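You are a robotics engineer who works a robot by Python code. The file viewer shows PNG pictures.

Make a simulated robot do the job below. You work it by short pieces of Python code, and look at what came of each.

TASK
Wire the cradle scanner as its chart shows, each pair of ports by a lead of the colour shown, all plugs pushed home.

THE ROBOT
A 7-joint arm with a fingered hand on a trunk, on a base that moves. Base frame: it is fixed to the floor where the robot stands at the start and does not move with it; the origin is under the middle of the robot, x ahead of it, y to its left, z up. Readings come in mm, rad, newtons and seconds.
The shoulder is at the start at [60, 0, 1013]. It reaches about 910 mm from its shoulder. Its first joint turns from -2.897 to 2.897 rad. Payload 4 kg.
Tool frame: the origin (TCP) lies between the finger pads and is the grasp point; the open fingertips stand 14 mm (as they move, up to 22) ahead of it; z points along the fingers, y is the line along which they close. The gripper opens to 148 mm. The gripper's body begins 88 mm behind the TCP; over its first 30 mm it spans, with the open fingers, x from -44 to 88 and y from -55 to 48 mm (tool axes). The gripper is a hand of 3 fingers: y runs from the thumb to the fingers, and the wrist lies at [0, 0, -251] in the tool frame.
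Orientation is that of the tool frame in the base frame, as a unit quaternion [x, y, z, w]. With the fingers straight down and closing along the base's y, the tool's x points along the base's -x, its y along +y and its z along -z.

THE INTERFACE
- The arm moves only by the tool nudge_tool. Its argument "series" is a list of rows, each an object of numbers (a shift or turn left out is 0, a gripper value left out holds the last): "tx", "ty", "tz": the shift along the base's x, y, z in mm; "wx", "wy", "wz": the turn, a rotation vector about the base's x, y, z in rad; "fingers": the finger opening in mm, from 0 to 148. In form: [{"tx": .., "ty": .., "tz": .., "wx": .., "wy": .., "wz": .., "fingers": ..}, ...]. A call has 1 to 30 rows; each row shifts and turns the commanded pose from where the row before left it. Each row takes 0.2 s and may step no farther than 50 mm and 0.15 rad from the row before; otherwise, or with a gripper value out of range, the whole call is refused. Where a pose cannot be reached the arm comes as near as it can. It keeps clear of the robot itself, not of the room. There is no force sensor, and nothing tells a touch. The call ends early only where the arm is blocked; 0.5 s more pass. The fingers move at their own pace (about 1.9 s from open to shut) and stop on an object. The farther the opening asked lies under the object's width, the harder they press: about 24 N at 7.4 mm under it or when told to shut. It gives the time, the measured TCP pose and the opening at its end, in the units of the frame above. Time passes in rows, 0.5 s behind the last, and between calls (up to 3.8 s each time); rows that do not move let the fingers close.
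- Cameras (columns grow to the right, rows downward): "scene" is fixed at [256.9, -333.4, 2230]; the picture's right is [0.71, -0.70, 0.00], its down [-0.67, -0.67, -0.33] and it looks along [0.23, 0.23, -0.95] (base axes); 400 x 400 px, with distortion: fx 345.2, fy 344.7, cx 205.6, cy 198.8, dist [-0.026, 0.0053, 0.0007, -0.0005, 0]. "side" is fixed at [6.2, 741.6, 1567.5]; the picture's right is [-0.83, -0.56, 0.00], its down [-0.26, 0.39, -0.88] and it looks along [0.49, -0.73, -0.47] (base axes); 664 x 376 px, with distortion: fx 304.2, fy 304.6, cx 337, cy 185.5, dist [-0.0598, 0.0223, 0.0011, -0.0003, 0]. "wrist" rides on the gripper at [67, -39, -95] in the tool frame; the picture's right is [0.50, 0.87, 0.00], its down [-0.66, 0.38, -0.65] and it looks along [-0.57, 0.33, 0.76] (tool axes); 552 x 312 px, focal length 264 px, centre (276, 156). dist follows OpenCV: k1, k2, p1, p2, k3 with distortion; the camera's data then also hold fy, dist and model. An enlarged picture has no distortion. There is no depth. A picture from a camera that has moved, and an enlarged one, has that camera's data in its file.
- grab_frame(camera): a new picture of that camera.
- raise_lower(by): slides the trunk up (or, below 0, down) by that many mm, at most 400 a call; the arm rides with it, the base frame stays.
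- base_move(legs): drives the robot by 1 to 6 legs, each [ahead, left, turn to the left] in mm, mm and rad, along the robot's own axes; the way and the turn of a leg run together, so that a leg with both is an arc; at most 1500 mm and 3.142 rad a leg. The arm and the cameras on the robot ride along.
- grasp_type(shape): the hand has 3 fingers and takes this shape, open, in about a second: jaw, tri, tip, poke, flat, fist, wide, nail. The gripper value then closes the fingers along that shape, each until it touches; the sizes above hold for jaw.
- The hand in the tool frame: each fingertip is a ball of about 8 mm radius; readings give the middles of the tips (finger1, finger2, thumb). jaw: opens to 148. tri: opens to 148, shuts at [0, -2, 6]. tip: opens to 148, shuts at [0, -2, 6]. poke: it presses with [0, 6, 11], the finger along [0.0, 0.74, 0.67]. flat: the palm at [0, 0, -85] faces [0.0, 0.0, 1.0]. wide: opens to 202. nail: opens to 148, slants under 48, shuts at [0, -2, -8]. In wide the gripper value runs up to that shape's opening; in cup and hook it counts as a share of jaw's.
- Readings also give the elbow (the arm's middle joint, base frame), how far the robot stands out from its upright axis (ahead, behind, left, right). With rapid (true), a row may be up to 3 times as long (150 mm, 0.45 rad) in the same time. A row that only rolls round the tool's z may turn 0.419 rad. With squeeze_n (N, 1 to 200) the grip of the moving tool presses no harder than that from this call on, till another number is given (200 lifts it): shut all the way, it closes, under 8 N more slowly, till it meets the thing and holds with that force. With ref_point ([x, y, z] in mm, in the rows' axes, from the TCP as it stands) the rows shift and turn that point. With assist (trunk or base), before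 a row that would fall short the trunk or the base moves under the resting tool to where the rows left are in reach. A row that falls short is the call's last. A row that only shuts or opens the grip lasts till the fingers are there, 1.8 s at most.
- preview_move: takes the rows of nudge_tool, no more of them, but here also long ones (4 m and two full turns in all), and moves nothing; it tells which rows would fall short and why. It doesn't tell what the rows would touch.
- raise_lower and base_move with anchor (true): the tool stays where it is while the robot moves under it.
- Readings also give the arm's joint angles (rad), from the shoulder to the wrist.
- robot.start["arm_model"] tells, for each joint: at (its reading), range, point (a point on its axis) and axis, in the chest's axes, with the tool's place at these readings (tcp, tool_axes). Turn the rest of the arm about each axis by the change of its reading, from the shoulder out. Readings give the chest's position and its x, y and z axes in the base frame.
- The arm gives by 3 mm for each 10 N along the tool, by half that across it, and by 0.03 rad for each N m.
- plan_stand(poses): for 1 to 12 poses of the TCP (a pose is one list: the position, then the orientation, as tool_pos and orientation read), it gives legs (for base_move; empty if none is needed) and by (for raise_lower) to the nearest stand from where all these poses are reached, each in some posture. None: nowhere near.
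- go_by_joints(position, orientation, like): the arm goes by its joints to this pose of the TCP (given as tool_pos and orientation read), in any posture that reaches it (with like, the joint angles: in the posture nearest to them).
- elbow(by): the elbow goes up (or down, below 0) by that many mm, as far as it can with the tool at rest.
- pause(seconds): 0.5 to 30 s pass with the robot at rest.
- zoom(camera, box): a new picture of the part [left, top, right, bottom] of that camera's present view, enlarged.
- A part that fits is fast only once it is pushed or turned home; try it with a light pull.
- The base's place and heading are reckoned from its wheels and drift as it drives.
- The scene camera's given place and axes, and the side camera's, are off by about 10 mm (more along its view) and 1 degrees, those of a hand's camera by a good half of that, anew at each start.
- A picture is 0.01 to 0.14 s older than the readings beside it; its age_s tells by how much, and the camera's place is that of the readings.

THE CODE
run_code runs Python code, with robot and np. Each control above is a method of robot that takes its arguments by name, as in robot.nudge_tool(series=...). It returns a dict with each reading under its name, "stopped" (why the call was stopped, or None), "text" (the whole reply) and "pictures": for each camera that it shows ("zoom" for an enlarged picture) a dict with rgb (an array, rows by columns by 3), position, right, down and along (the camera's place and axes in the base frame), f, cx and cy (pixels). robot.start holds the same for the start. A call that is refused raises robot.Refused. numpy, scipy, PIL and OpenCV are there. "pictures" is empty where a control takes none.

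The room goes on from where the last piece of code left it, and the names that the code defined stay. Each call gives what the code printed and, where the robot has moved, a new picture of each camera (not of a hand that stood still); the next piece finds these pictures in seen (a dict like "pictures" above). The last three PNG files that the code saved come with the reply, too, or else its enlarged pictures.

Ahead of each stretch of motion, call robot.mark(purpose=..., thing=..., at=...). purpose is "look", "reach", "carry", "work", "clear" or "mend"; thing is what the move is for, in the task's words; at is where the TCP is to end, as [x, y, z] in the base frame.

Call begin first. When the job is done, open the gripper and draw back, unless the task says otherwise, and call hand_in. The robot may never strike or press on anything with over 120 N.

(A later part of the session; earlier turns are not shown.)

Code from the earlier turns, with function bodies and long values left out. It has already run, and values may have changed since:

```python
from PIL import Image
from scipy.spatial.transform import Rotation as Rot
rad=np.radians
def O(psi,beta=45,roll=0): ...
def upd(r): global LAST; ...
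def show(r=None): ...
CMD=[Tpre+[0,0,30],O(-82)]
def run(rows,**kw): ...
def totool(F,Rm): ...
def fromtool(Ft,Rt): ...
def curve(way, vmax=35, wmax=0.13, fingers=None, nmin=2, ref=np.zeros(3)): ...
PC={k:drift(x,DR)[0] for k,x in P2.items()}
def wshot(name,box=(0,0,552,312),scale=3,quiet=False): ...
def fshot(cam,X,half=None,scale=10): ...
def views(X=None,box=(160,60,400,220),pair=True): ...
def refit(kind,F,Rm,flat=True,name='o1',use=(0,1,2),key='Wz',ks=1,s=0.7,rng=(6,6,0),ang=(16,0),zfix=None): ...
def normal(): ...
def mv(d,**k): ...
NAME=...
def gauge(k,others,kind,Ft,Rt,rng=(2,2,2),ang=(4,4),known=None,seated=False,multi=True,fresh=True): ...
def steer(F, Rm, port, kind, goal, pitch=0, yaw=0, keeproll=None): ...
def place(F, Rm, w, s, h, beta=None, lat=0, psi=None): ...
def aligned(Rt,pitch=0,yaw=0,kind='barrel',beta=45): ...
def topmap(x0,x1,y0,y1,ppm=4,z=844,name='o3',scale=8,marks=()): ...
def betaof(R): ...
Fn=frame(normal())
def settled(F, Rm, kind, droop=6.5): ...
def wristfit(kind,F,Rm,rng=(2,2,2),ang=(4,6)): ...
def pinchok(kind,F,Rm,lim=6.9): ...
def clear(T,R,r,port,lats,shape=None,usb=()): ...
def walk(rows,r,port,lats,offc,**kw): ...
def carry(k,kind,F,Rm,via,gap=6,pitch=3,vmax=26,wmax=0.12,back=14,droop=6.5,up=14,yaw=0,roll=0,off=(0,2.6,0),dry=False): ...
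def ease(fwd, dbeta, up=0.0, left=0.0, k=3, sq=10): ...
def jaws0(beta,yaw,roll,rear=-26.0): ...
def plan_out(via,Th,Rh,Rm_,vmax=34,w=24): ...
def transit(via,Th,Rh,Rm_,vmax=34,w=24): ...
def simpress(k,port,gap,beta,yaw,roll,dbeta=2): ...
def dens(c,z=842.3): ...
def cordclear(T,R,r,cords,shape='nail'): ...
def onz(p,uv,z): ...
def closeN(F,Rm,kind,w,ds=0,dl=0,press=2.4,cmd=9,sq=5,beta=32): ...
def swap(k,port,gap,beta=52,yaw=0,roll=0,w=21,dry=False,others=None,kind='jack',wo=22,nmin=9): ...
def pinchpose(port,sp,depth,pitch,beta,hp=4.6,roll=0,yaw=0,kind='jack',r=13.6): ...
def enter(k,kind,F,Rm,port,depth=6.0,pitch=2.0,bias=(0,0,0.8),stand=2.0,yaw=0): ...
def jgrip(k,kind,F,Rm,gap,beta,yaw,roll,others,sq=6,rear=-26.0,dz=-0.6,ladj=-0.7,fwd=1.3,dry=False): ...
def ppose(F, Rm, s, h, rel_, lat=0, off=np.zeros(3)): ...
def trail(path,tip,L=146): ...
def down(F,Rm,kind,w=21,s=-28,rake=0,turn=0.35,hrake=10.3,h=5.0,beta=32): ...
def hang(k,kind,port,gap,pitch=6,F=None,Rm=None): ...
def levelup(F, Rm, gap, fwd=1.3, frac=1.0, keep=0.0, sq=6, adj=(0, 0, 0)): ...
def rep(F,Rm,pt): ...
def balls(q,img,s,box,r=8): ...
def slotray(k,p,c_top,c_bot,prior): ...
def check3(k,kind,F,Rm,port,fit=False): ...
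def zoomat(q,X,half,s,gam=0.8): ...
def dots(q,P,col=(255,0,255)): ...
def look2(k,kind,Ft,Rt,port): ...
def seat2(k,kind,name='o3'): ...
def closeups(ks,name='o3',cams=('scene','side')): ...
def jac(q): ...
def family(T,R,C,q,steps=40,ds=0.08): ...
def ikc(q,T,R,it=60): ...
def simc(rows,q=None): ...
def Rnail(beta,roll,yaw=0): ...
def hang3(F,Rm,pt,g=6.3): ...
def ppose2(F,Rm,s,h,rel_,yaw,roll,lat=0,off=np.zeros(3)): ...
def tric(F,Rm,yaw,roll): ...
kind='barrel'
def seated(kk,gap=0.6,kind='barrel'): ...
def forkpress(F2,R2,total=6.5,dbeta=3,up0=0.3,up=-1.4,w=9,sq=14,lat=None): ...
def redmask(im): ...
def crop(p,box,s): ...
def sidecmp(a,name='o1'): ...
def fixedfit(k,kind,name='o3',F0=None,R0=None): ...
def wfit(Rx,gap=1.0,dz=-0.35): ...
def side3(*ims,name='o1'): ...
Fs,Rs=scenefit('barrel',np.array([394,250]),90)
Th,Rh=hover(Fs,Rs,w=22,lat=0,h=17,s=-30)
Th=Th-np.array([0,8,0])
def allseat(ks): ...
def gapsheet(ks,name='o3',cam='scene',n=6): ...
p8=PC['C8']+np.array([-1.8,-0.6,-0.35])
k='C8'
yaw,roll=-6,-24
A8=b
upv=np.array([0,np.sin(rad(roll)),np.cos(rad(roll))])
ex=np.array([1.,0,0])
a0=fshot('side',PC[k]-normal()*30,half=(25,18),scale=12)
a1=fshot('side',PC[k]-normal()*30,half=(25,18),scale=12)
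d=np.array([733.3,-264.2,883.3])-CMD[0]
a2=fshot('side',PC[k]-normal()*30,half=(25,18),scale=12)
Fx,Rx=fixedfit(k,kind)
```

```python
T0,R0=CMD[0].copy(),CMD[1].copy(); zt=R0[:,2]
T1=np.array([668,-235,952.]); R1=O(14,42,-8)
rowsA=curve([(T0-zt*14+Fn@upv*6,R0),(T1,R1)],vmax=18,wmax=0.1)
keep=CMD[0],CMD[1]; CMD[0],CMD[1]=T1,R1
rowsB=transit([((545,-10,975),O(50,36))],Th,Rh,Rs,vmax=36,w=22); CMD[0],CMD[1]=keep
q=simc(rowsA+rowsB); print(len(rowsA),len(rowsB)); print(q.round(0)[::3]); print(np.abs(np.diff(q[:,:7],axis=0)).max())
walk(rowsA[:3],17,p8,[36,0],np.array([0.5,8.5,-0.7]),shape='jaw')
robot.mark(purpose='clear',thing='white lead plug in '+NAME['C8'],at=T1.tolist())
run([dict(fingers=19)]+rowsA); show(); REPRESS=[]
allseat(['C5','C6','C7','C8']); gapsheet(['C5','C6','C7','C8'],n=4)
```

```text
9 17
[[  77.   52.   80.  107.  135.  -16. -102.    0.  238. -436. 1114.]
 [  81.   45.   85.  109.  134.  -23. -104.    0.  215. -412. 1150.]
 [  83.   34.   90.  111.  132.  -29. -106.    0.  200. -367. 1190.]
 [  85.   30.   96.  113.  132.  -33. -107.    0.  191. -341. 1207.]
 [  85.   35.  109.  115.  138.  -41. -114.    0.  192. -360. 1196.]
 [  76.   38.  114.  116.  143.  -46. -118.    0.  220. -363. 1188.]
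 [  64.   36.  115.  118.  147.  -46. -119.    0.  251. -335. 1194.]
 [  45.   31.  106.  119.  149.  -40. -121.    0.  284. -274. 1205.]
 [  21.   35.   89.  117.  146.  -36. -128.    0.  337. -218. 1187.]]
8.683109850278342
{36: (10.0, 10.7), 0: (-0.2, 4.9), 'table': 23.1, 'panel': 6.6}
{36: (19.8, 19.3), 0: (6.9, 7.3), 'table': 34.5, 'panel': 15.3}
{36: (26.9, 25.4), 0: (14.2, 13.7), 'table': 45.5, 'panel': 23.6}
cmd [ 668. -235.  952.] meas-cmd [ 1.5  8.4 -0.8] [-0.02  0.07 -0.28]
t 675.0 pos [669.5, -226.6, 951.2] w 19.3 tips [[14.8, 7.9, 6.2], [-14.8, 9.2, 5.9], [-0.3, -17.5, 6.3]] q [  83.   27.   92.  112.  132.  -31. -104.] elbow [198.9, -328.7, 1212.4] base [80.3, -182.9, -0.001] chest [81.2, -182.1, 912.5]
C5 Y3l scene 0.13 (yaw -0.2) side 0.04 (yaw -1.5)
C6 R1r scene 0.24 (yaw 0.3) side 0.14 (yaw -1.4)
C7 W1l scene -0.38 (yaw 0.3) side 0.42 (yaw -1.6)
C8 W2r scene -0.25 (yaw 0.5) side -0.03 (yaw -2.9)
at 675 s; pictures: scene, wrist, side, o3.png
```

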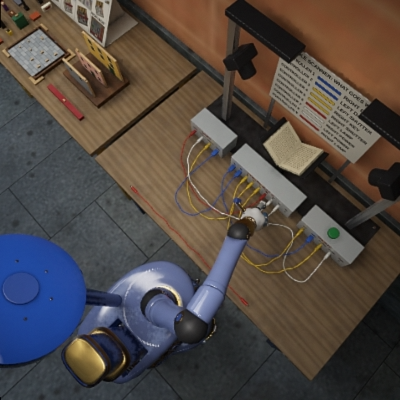

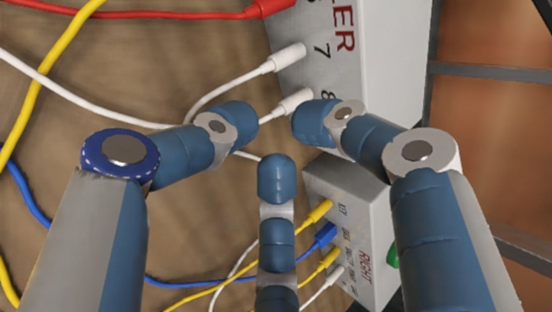

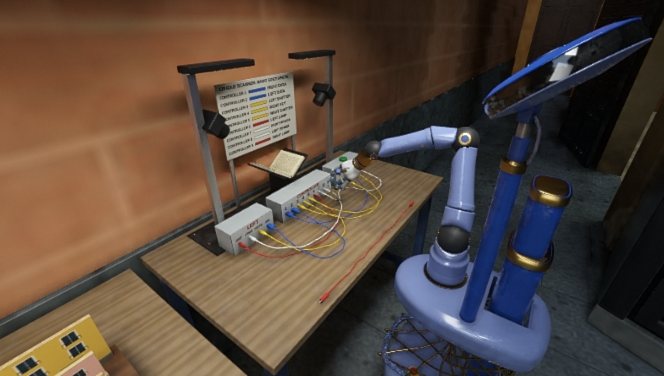

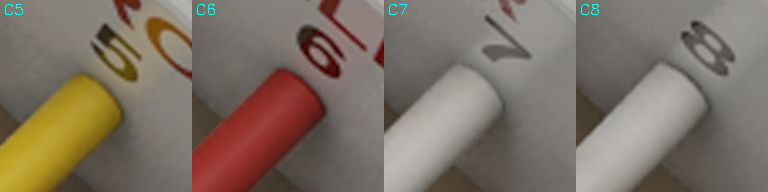

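```python
k='C9'; kind='barrel'; THING='red lead plug'
robot.mark(purpose='reach',thing='red lead plug',at=place(Fs,Rs,22,-29,5.0)[0].tolist())
upd(robot.grasp_type(shape='nail'))
rowsB=transit([((545,-10,975),O(50,36))],Th,Rh,Rs,vmax=36,w=22)
run(rowsB); show(); wshot('Wz',(160,60,400,220),6)
F,Rm=refit(kind,Fs,Rs,rng=(4,4,0),ang=(4,0),zfix=845.8)
allseat(['C5','C6','C7','C8']); gapsheet(['C5','C6','C7','C8'],n=4)
```

```text
cmd [393.33 224.08 860.65] meas-cmd [0.07 9.02 0.35] [-0.03  0.   -0.33]
t 679.9 pos [393.4, 233.1, 861.0] w 21.4 tips [[15.6, 8.9, -8.1], [-16.7, 10.1, -8.1], [0.2, -19.5, -8.5]] q [  17.   40.   87.  117.  136.  -36. -120.] elbow [358.6, -212.8, 1167.5] base [80.2, -182.9, -0.001] chest [82.1, -181.7, 910.7]
camTCP-cmd [-0.79  8.77  0.63] [ 0.01 -0.16 -0.53]
fit n 134 med 0.48 in 0.93 {}
F [396.41 251.73 845.42] u [ 0.02  1.   -0.  ] psi 88.8
[[ -8.06   3.55  32.24]
 [-31.33 -13.58  17.76]
 [-31.53  20.51  17.92]]
C5 Y3l scene 0.11 (yaw -0.2) side 0.09 (yaw -1.5)
C6 R1r scene 0.22 (yaw 0.3) side 0.13 (yaw -1.2)
C7 W1l scene 0.18 (yaw -0.1) side 0.27 (yaw -2.0)
C8 W2r scene -0.28 (yaw 0.8) side 0.17 (yaw -2.9)
at 680 s; pictures: scene, wrist, side, o1.png, o3.png
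```

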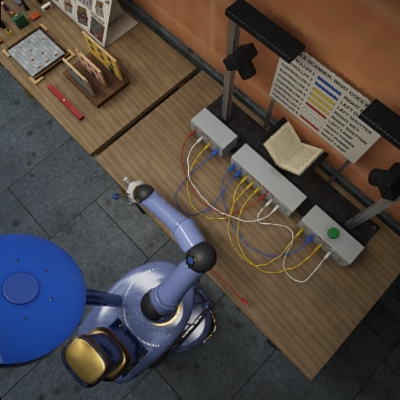

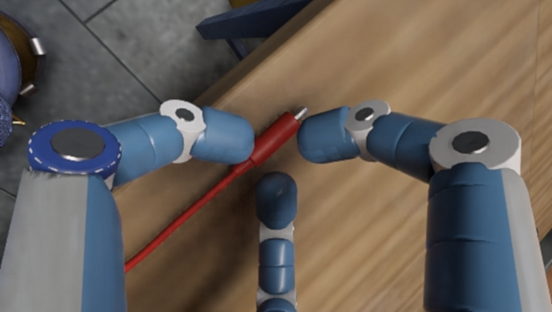

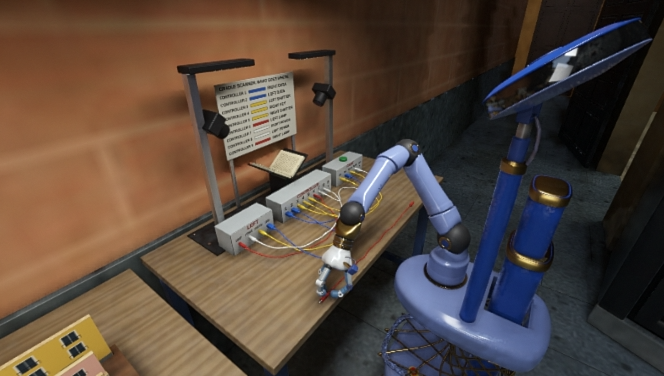

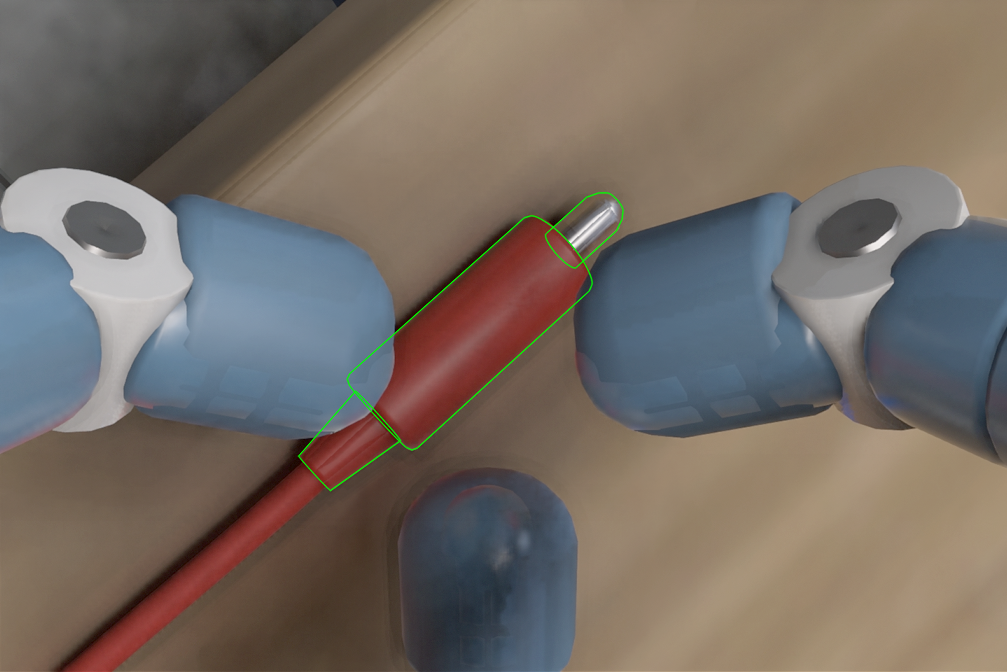

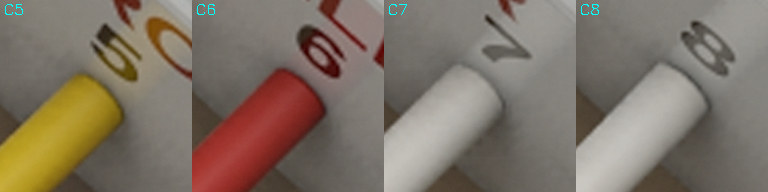

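```python
F,Rm=down(F,Rm,kind,w=22,s=-29)
```

```text
cmd [396.84 226.32 847.87] meas-cmd [-1.64  9.28 -0.57] [ 0.14 -0.26 -0.08]
t 680.8 pos [395.2, 235.6, 847.3] w 21.9 tips [[15.6, 8.9, -8.1], [-16.6, 9.6, -7.5], [0.2, -19.5, -8.5]] q [  15.   41.   85.  117.  134.  -35. -119.] elbow [366.5, -205.7, 1163.1] base [80.3, -182.9, -0.001] chest [82.0, -181.7, 910.8]
camTCP-cmd [0.11 8.99 0.13] [ 0.01 -0.25 -0.14]
fit n 146 med 0.03 in 0.93 {}
F [397.24 251.85 845.3 ] u [0.02 1.   0.  ] psi 89.1
[[ -5.59   0.16  19.1 ]
 [-28.6  -16.61   4.03]
 [-29.19  16.99   4.83]]
at 681 s; pictures: scene, wrist, side, o1.png
```

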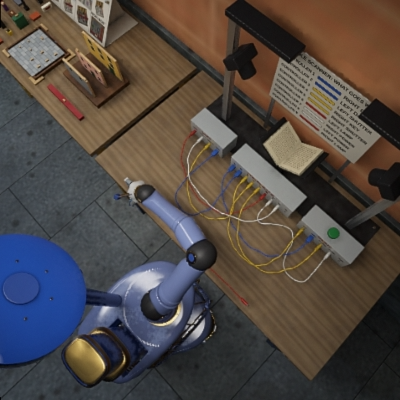

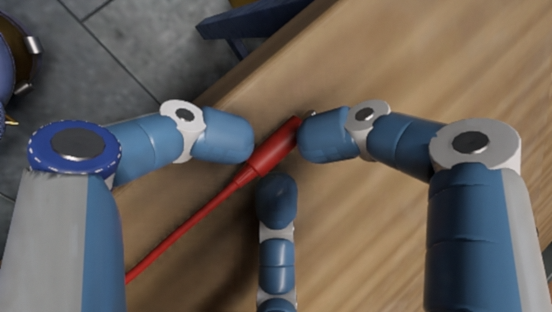

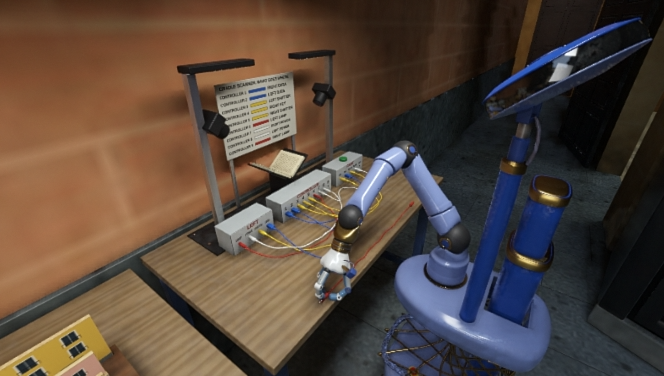

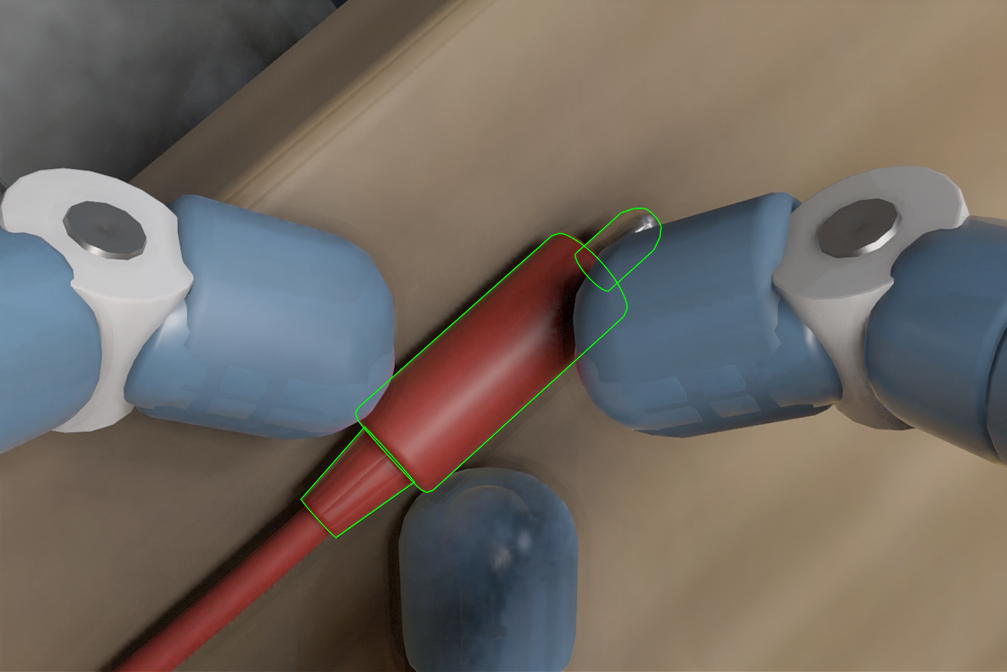

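```python
F,Rm=closeN(F,Rm,kind,22,ds=-0.6,dl=-0.2,press=1.8)
F,Rm=refit(kind,F,Rm,rng=(2,2,0),ang=(4,0),zfix=845.7); pinchok(kind,F,Rm)
```

```text
cmd [397.03 225.72 845.07] meas-cmd [-0.83  8.18  0.43] [ 0.19 -0.09 -0.3 ]
t 682.4 pos [396.2, 233.9, 845.5] w 13.3 tips [[10.5, 6.6, -10.8], [-11.1, 7.5, -9.8], [-0.3, -14.4, -9.7]] q [  15.   41.   85.  117.  134.  -35. -119.] elbow [366.4, -206.4, 1164.9] base [80.3, -182.9, -0.001] chest [81.8, -181.8, 910.7]
camTCP-cmd [0.14 7.95 0.61] [-0.02 -0.07 -0.28]
fit n 125 med 0.06 in 0.9 {}
F [397.08 251.72 843.98] u [-0.  1. -0.] psi 90.2
[[-13.28  -0.61  17.41]
 [-28.47 -11.85   6.86]
 [-29.25  12.54   5.97]]
fit n 127 med 0.45 in 0.87 {}
F [396.43 251.78 845.05] u [-0.  1. -0.] psi 90.1
[[-13.32  -1.29  16.36]
 [-28.49 -12.57   5.82]
 [-29.34  11.82   4.93]]
pinch ok False
at 682 s; pictures: scene, wrist, side, o1.png
```

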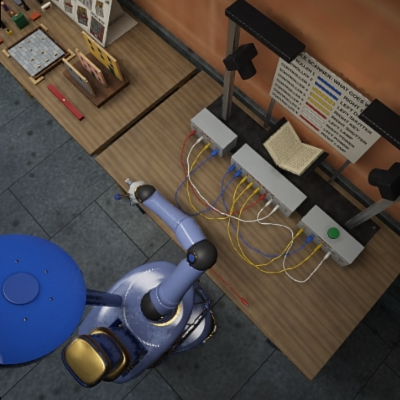

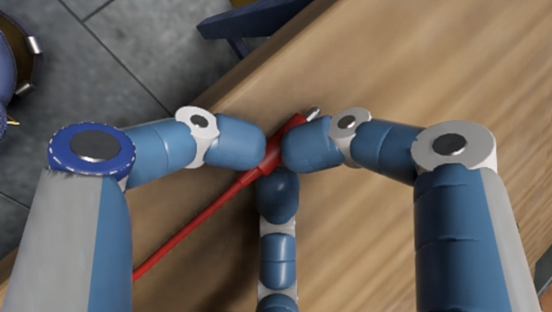

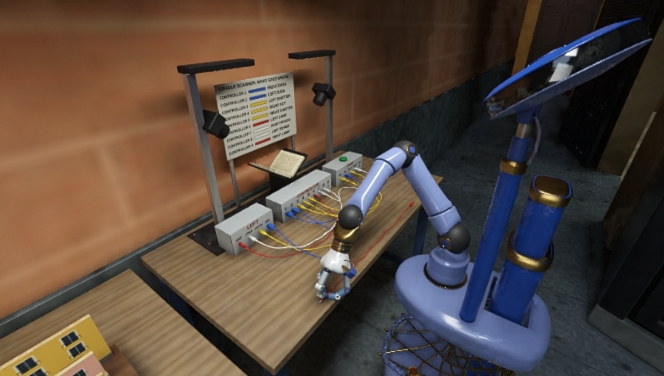

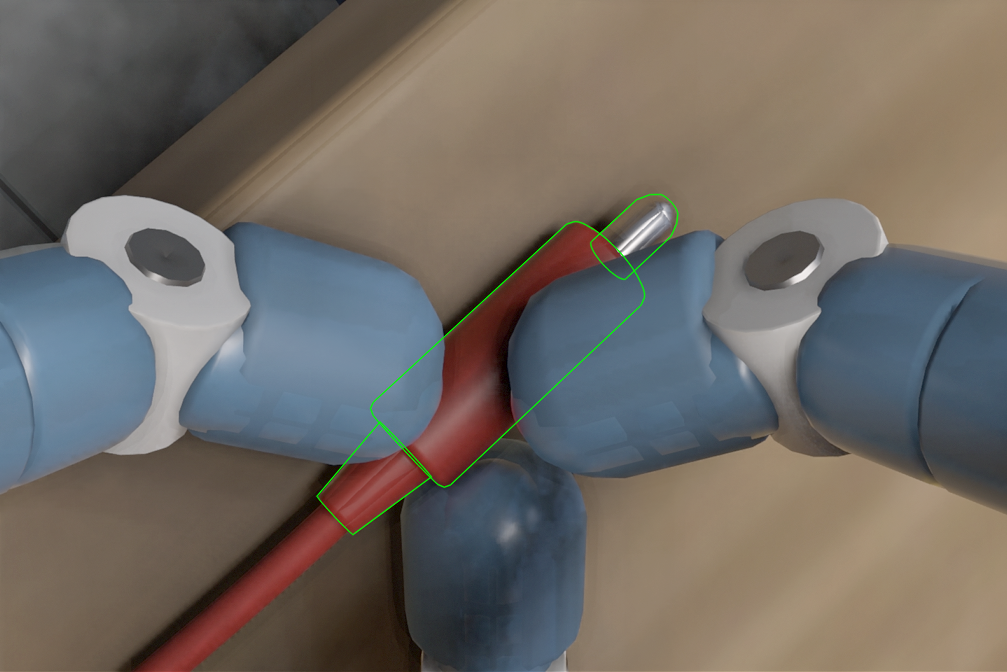

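```python
Ft,Rt=settled(F,Rm,kind,1.5)
for roll in (-14,-18,-22,-26):
    Rg=Rot.from_rotvec(-normal()*rad(roll)).as_matrix()@aligned(Rt,3,0,kind)
    for gap in (9,4.5):
        Tg=PC[k]-normal()*gap-Rg@Ft
        print(roll,gap,round(betaof(Rg),1),clear(Tg,Rg,14,PC[k],[36,72],shape='nail'),clear(Tg,Rg,17,PC[k],[36],shape='nail')[36])
via=[((468,238,888),O(76,33)),((585,155,935),O(46,35)),((660,-40,952),O(16,36,-4)),((700,-225,942),O(2,36,-14)),((722,-296,903),O(0,35,-20))]
rows=carry(k,kind,F,Rm,via=via,gap=6,pitch=3,droop=1.5,up=12,roll=-22,off=(-0.3,8.3,-1.3),vmax=27,wmax=0.1,dry=True)
q=simc(rows); print(q.round(0)[::3]); print(np.abs(np.diff(q[:,:7],axis=0)).max())
```

```text
-14 9 35.0 {36: (4.1, 0.5), 72: (32.3, 29.4), 'table': 25.2, 'panel': -2.1} (3.1, -0.6)
-14 4.5 35.0 {36: (1.6, 0.2), 72: (31.1, 28.8), 'table': 25.2, 'panel': -6.6} (0.5, -1.0)
-18 9 34.1 {36: (5.5, 2.7), 72: (33.5, 32.1), 'table': 23.0, 'panel': -2.1} (4.5, 1.8)
-18 4.5 34.1 {36: (3.3, 2.4), 72: (32.3, 31.8), 'table': 23.0, 'panel': -6.6} (2.2, 1.4)
-22 9 33.0 {36: (7.0, 4.9), 72: (34.9, 34.1), 'table': 20.8, 'panel': -2.1} (5.9, 4.0)
-22 4.5 33.0 {36: (5.1, 4.6), 72: (33.7, 34.0), 'table': 20.8, 'panel': -6.6} (4.1, 3.7)
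-26 9 31.8 {36: (8.6, 7.2), 72: (36.5, 35.8), 'table': 18.7, 'panel': -2.1} (7.5, 6.2)
-26 4.5 31.8 {36: (7.0, 6.8), 72: (35.2, 35.7), 'table': 18.7, 'panel': -6.6} (5.9, 5.9)
37 rows; beta 33.0 q [[59.0, 13.0, 84.0, 110.0, 145.0, -36.0, -93.0], [71.0, 49.0, 75.0, 95.0, 145.0, -35.0, -106.0]] max step 5.4
[[  17.   41.   86.  118.  135.  -35. -120.    0.  366. -213. 1163.]
 [  21.   38.   88.  114.  137.  -37. -117.    0.  349. -222. 1175.]
 [  25.   33.   85.  109.  139.  -38. -110.    0.  326. -228. 1191.]
 [  31.   27.   83.  107.  141.  -38. -102.    0.  295. -231. 1209.]
 [  39.   22.   82.  108.  142.  -38.  -97.    0.  264. -233. 1222.]
 [  50.   17.   85.  110.  144.  -37.  -95.    0.  233. -235. 1233.]
 [  59.   13.   84.  110.  145.  -36.  -93.    0.  214. -232. 1238.]
 [  63.   13.   80.  110.  142.  -37.  -95.    0.  210. -237. 1238.]
 [  61.   14.   71.  109.  135.  -37.  -92.    0.  218. -248. 1234.]
 [  55.   21.   59.  107.  120.  -36.  -88.    0.  248. -277. 1218.]
 [  62.   28.   64.  104.  130.  -33.  -95.    0.  251. -317. 1201.]
 [  71.   39.   73.  101.  141.  -33. -103.    0.  246. -378. 1167.]
 [  71.   49.   75.   95.  145.  -35. -106.    0.  261. -415. 1126.]]
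5.40752500148794
at 682 s; pictures: scene, wrist, side
```

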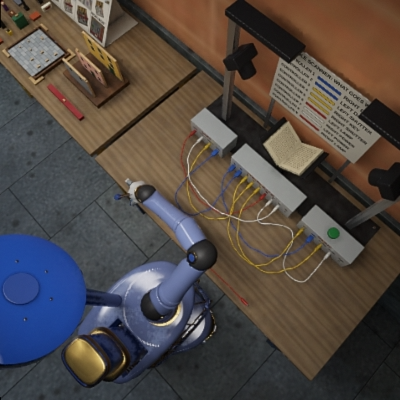

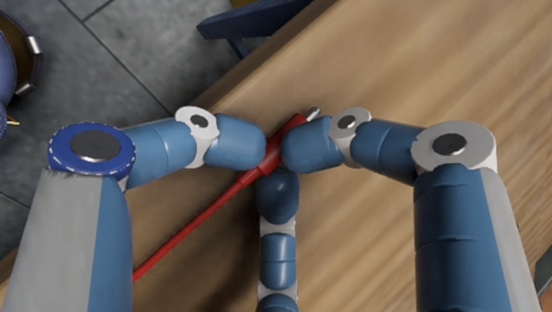

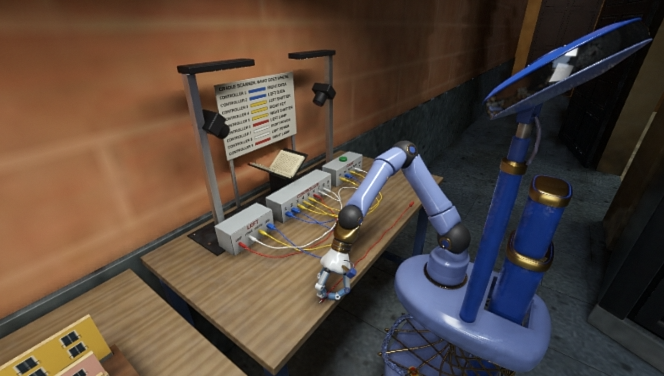

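```python
rows=carry(k,kind,F,Rm,via=via,gap=6,pitch=3,droop=1.5,up=12,roll=-20,off=(-0.3,8.3,-1.3),vmax=27,wmax=0.1,dry=True)
Tend=CMD[0]+np.sum([[w.get('tx',0),w.get('ty',0),w.get('tz',0)] for w in rows],0)
robot.mark(purpose='carry',thing=THING+' to '+NAME[k],at=Tend.tolist())
run(rows[:3]); show(); wshot('Wz',(160,60,400,220),6)
Fa,Ra=fromtool(Ft,Rt); Fa,Ra=refit(kind,Fa,Ra,flat=False,rng=(2,2,2),ang=(6,8)); print(totool(Fa,Ra)[0],Ft,totool(Fa,Ra)[1][:,0],Rt[:,0])
```

```text
37 rows; beta 33.6 q [[59.0, 13.0, 84.0, 110.0, 145.0, -36.0, -93.0], [70.0, 47.0, 74.0, 96.0, 144.0, -35.0, -105.0]] max step 5.5
cmd [409.52 223.28 871.31] meas-cmd [ 0.08  8.22 -1.71] [ 0.07 -0.08 -0.11]
t 683.4 pos [409.6, 231.5, 869.6] w 11.8 tips [[11.1, 6.3, -8.0], [-10.8, 6.8, -8.8], [-0.3, -14.4, -9.7]] q [  17.   38.   87.  115.  137.  -36. -118.] elbow [352.9, -211.0, 1177.2] base [80.3, -182.9, -0.001] chest [81.1, -182.2, 912.2]
camTCP-cmd [-1.03  8.18 -1.93] [ 0.01 -0.06 -0.11]
fit n 120 med 0.25 in 0.84 {}
F [409.79 249.64 864.22] u [ 0.09  0.99 -0.11] psi 85.1
[[-13.76  -0.23  17.31]
 [-28.95 -11.46   6.19]
 [-30.47  12.16   5.98]]
[11.16  5.95 14.11] [13.21  6.42 10.67] [0.68 0.38 0.63] [0.73 0.4  0.55]
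at 683 s; pictures: scene, wrist, side, o1.png
```

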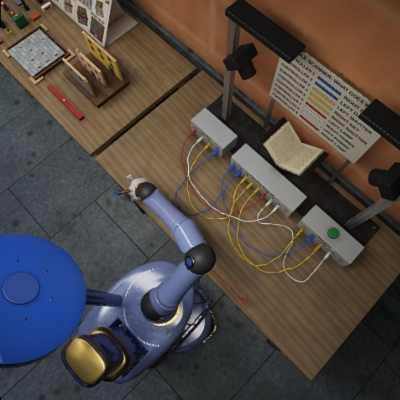

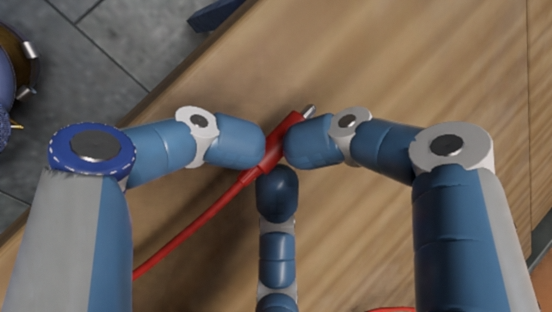

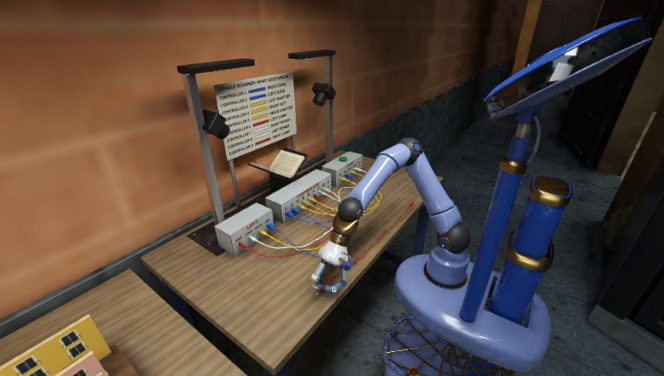

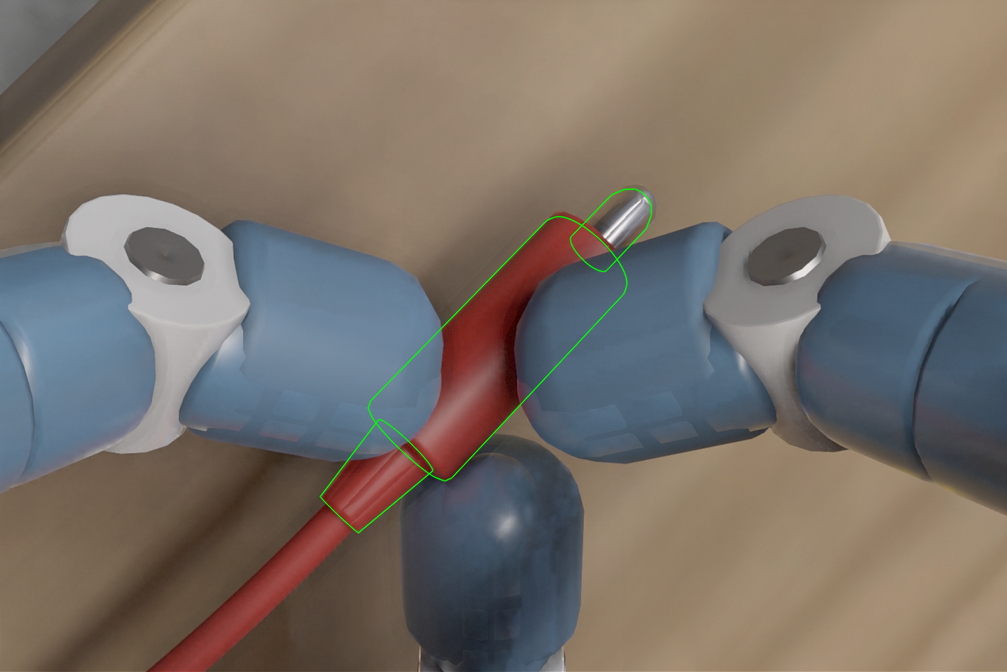

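```python
run(rows[3:]); show()
F,Rm,port,e=gauge(k,[],kind,Ft,Rt,rng=(3,3,3),ang=(10,10),known=(np.array([-1.5,-0.6,-0.3]),2.))
```

```text
cmd [ 726.97 -299.23  880.7 ] meas-cmd [-0.17  8.83 -1.5 ] [-0.29  0.07 -0.3 ]
t 691.1 pos [726.8, -290.4, 879.2] w 13.1 tips [[10.1, 5.8, -10.2], [-10.8, 6.8, -8.8], [-0.3, -14.4, -9.7]] q [  69.   47.   75.   97.  141.  -35. -101.] elbow [263.8, -406.9, 1131.2] base [80.3, -182.9, -0.001] chest [80.8, -182.4, 912.2]
camTCP-cmd [ 0.08 10.25 -1.14] [-0.38  0.09 -0.32]
   C9 q 1.0 grow 0.01 on z [-2.37 -0.41  0.  ] 
fit n 122 med 0.46 in 0.98 {}
wrist TIP (in,left,up) [-4.79  1.83  0.66] yaw,pitch [-1.91  3.67] roll 18.6
fit n 173 med 0.5 in 0.96 {}
three TIP (in,left,up) [-4.79  1.83  0.64] yaw,pitch [-1.9   3.69] roll 18.5
shift [-2.08 -0.58 -0.59] in tool [13.33  6.33 11.06] [0.74 0.41 0.54]
[[-13.99  -6.39  15.03]
 [-28.27 -13.27   1.3 ]
 [-29.67   8.99   9.21]]
at 691 s; pictures: scene, wrist, side, o2.png, o1.png
```

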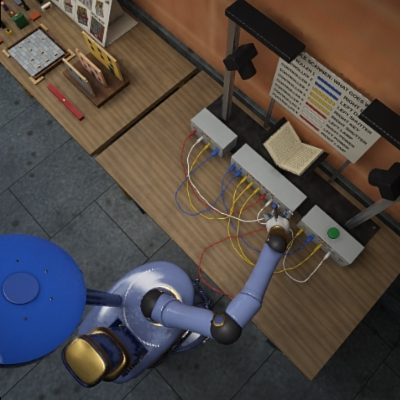

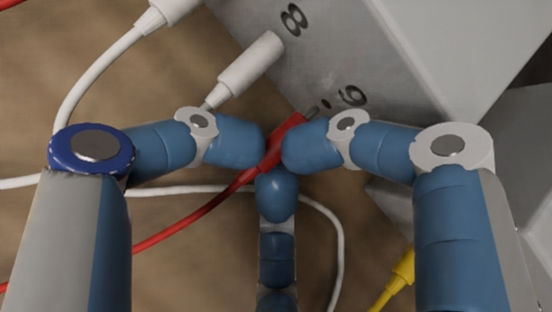

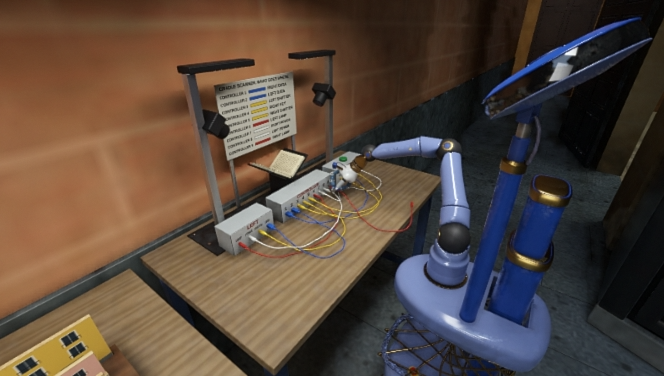

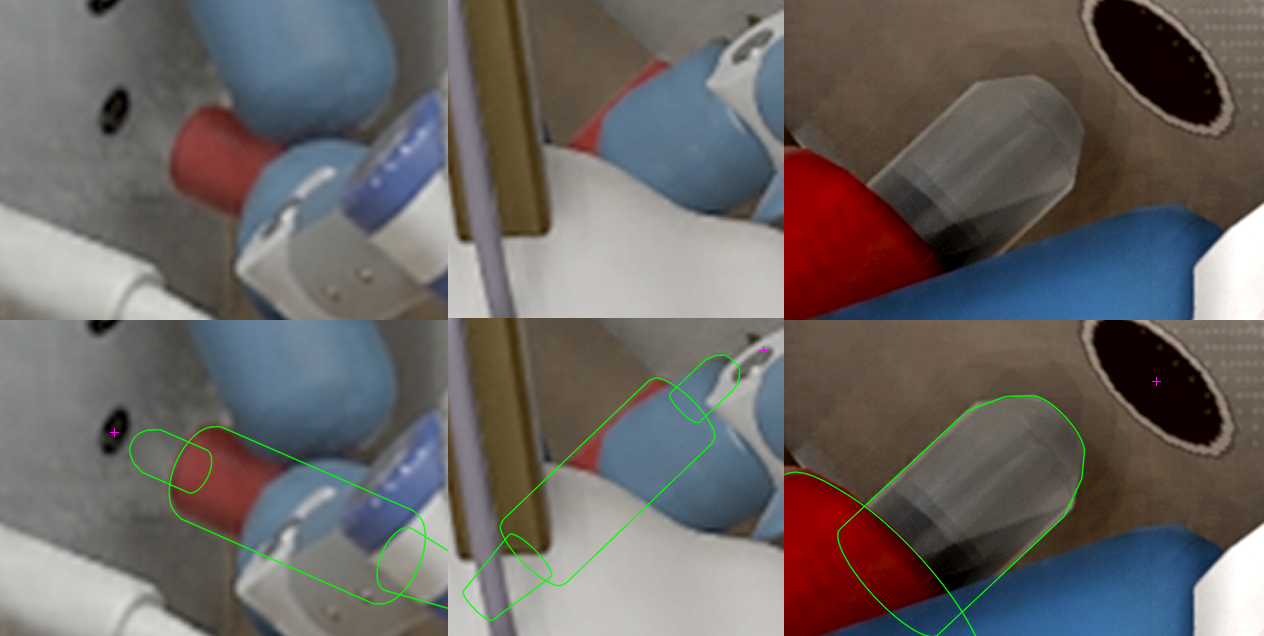

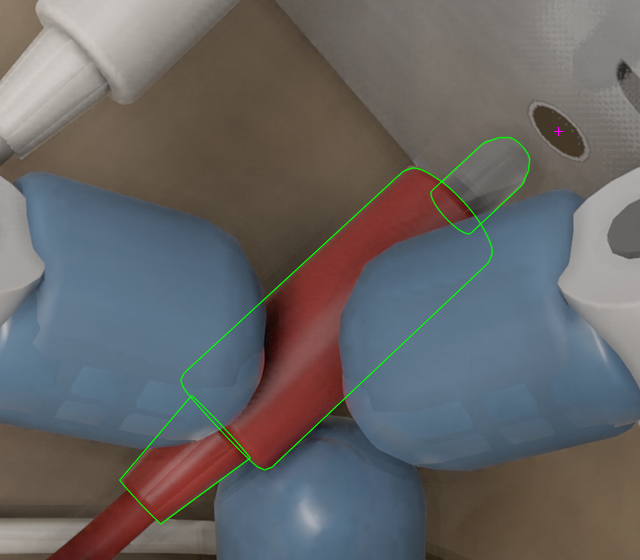

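```python
topmap(250,800,-620,50,1.5)
z_=robot.zoom(camera='side',box=[325,160,445,245])['pictures']['zoom']; Image.fromarray(z_['rgb']).save('o2.png')
```

```text
at 691 s; pictures: o3.png, o2.png
```

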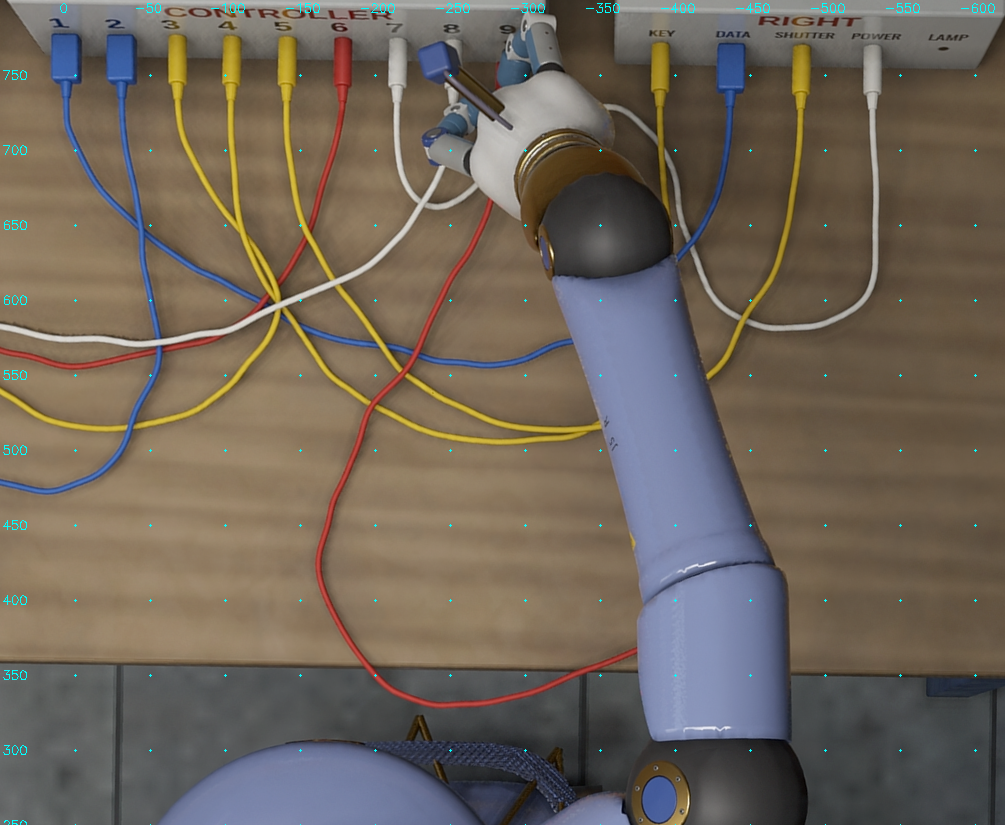

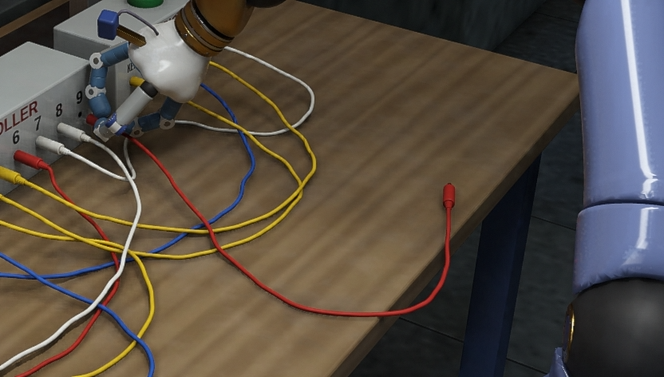

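```python
Ft,Rt=totool(F,Rm)
P_,R_,tip_t=steer(F,Rm,port,kind,(-1.9,0,0),pitch=3.5,yaw=-0.5)
robot.mark(purpose='carry',thing=THING+' into '+NAME[k],at=(P_-R_@tip_t+normal()*7).tolist())
run(curve([(P_-normal()*1.8,R_),(P_,R_)],vmax=3.5,wmax=0.05,ref=tip_t)); show()
F,Rm,port,e=look2(k,kind,Ft,Rt,port); print(e)
```

```text
cmd [ 729.84 -301.78  880.15] meas-cmd [-0.74  7.68 -1.15] [-0.3  -0.08 -0.49]
t 692.0 pos [729.1, -294.1, 879.0] w 13.1 tips [[10.1, 5.8, -10.2], [-10.8, 6.8, -8.8], [-0.3, -14.4, -9.7]] q [  69.   49.   76.   95.  141.  -36. -104.] elbow [264.9, -411.2, 1128.1] base [80.3, -182.9, -0.001] chest [81.0, -182.4, 912.2]
camTCP-cmd [-0.94  8.05  0.48] [-0.28 -0.06 -0.48]
port q 1.0 0.04 [-2.63 -0.89 -0.77]
fit n 124 med 0.47 in 0.97 {}
TIP [-2.34 -1.96  2.  ] yaw,pitch [-0.6   4.01] roll 18.4
[-2.34 -1.96  2.  ]
at 692 s; pictures: scene, wrist, side, o2.png
```

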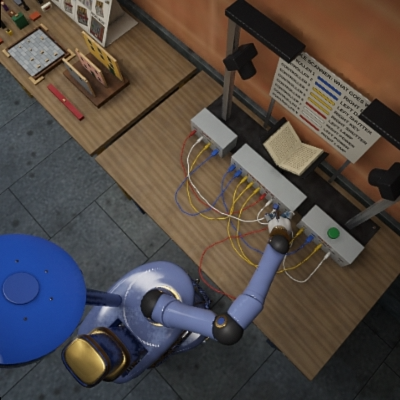

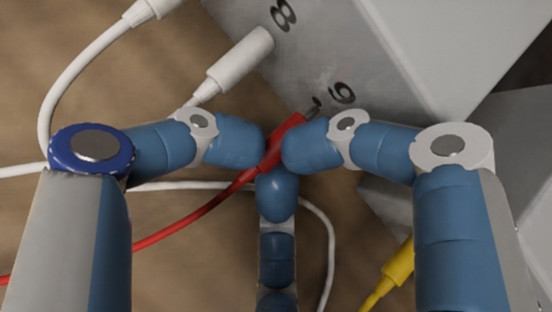

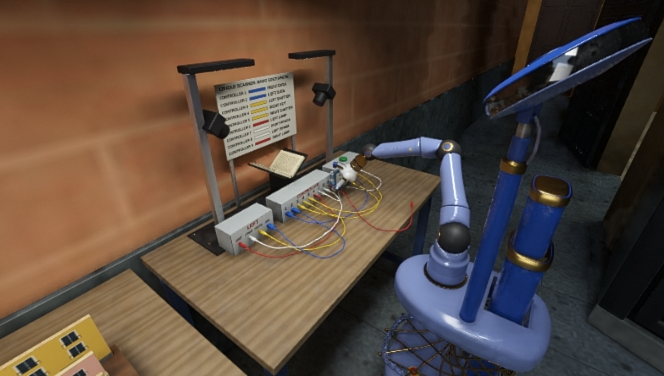

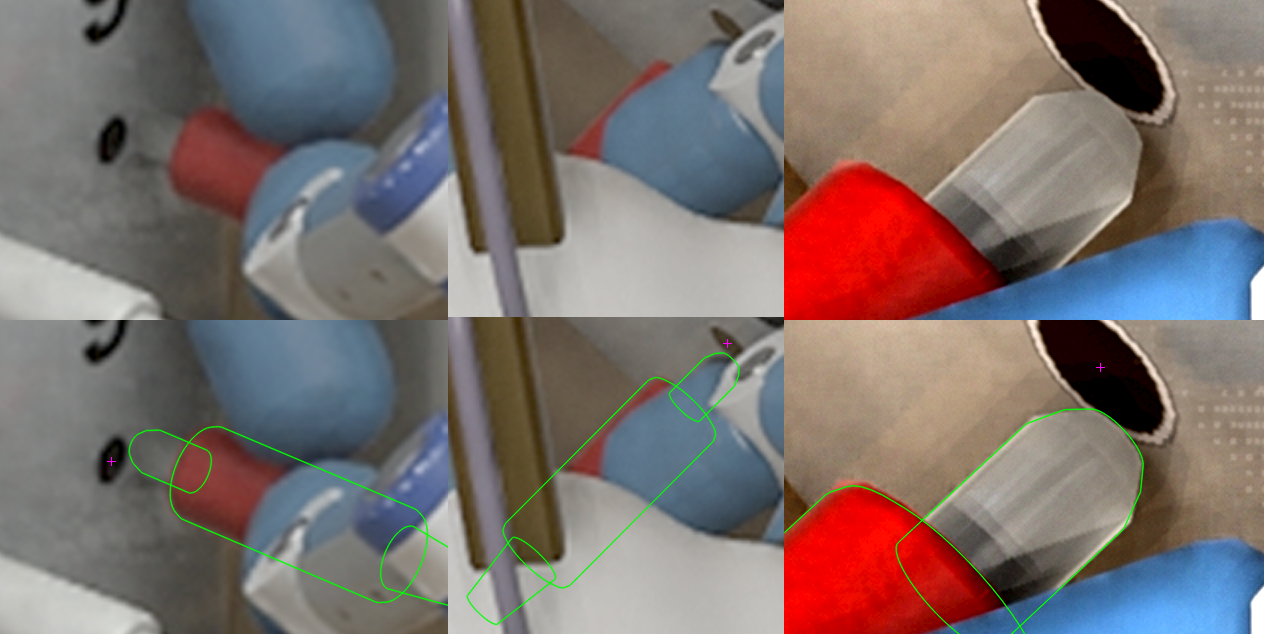

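```python
run([mv((0.2,0.6,-0.9)),mv((0.3,0.55,-0.8))]); show()
F,Rm,port,e=look2(k,kind,Ft,Rt,port)
```

```text
cmd [ 730.36 -300.64  878.45] meas-cmd [-0.06  7.14 -0.65] [-0.25  0.04 -0.34]
t 692.7 pos [730.3, -293.5, 877.8] w 13.1 tips [[10.1, 5.8, -10.2], [-10.8, 6.8, -8.8], [-0.3, -14.4, -9.7]] q [  69.   49.   76.   95.  141.  -36. -103.] elbow [268.6, -414.3, 1123.6] base [80.3, -182.9, -0.001] chest [81.0, -182.3, 912.2]
camTCP-cmd [0.52 7.58 0.26] [-0.33 -0.2  -0.51]
port q 1.0 0.05 [-2.02 -0.82 -0.5 ]
fit n 123 med 0.47 in 0.97 {}
TIP [-1.   -1.36 -0.18] yaw,pitch [-0.7   3.83] roll 18.4
at 693 s; pictures: scene, wrist, side, o2.png
```

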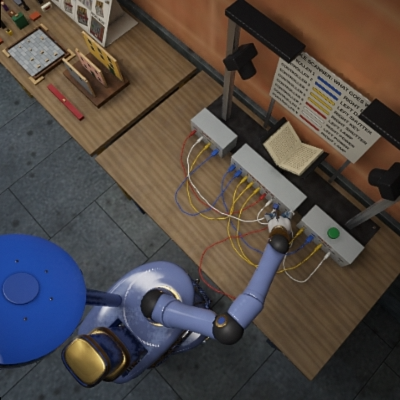

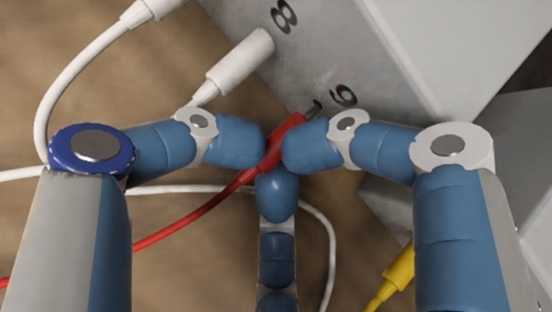

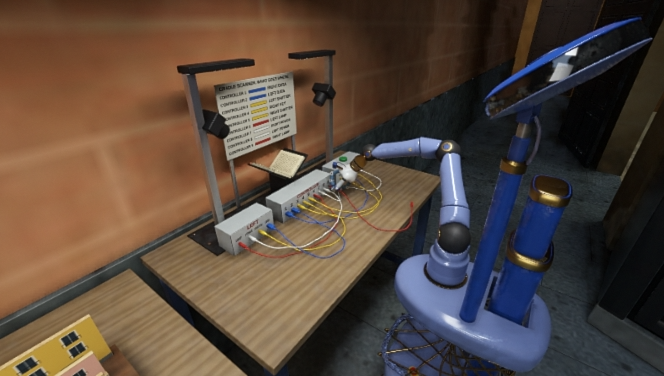

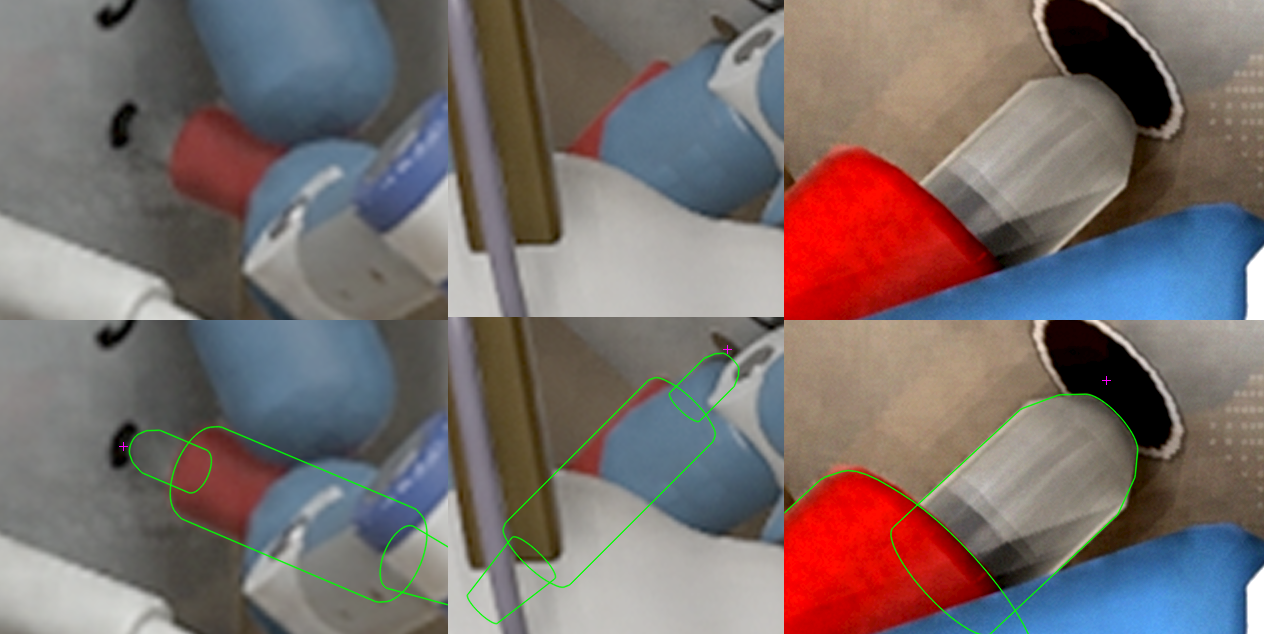

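```python
run([mv((0,0.8,0.1)),mv((0.7,0.4,0.1)),mv((1.6,0,0.1)),mv((1.8,0,0.1))]); show()
views(X=PC[k]-normal()*15,pair=False)
F,Rm=fromtool(Ft,Rt); F,Rm,pt,gap=wristfit(kind,F,Rm); print('gap',gap,pt-PC[k])
```

```text
cmd [ 734.48 -299.5   878.85] meas-cmd [-0.98  8.7  -0.55] [-0.25 -0.44 -0.75]
t 694.0 pos [733.5, -290.8, 878.3] w 12.6 tips [[9.3, 6.2, -10.6], [-11.7, 7.0, -8.7], [-0.3, -14.4, -9.7]] q [  69.   49.   75.   95.  140.  -36. -103.] elbow [266.3, -411.3, 1124.1] base [80.2, -182.9, -0.001] chest [81.3, -181.8, 911.8]
camTCP-cmd [-1.51  7.06  0.69] [-0.29 -0.54 -0.67]
fit n 90 med 0.46 in 0.98 {}
rim: score 0.60 gap 8.7 offset 0.0 0.0
yaw,pitch [-0.98  4.81]
[[-14.13  -7.43  14.88]
 [-28.45 -14.05   0.87]
 [-29.28   8.64   9.44]]
gap 8.699999999999998 [-1.55 -1.35  0.44]
at 694 s; pictures: scene, wrist, side, o1.png
```

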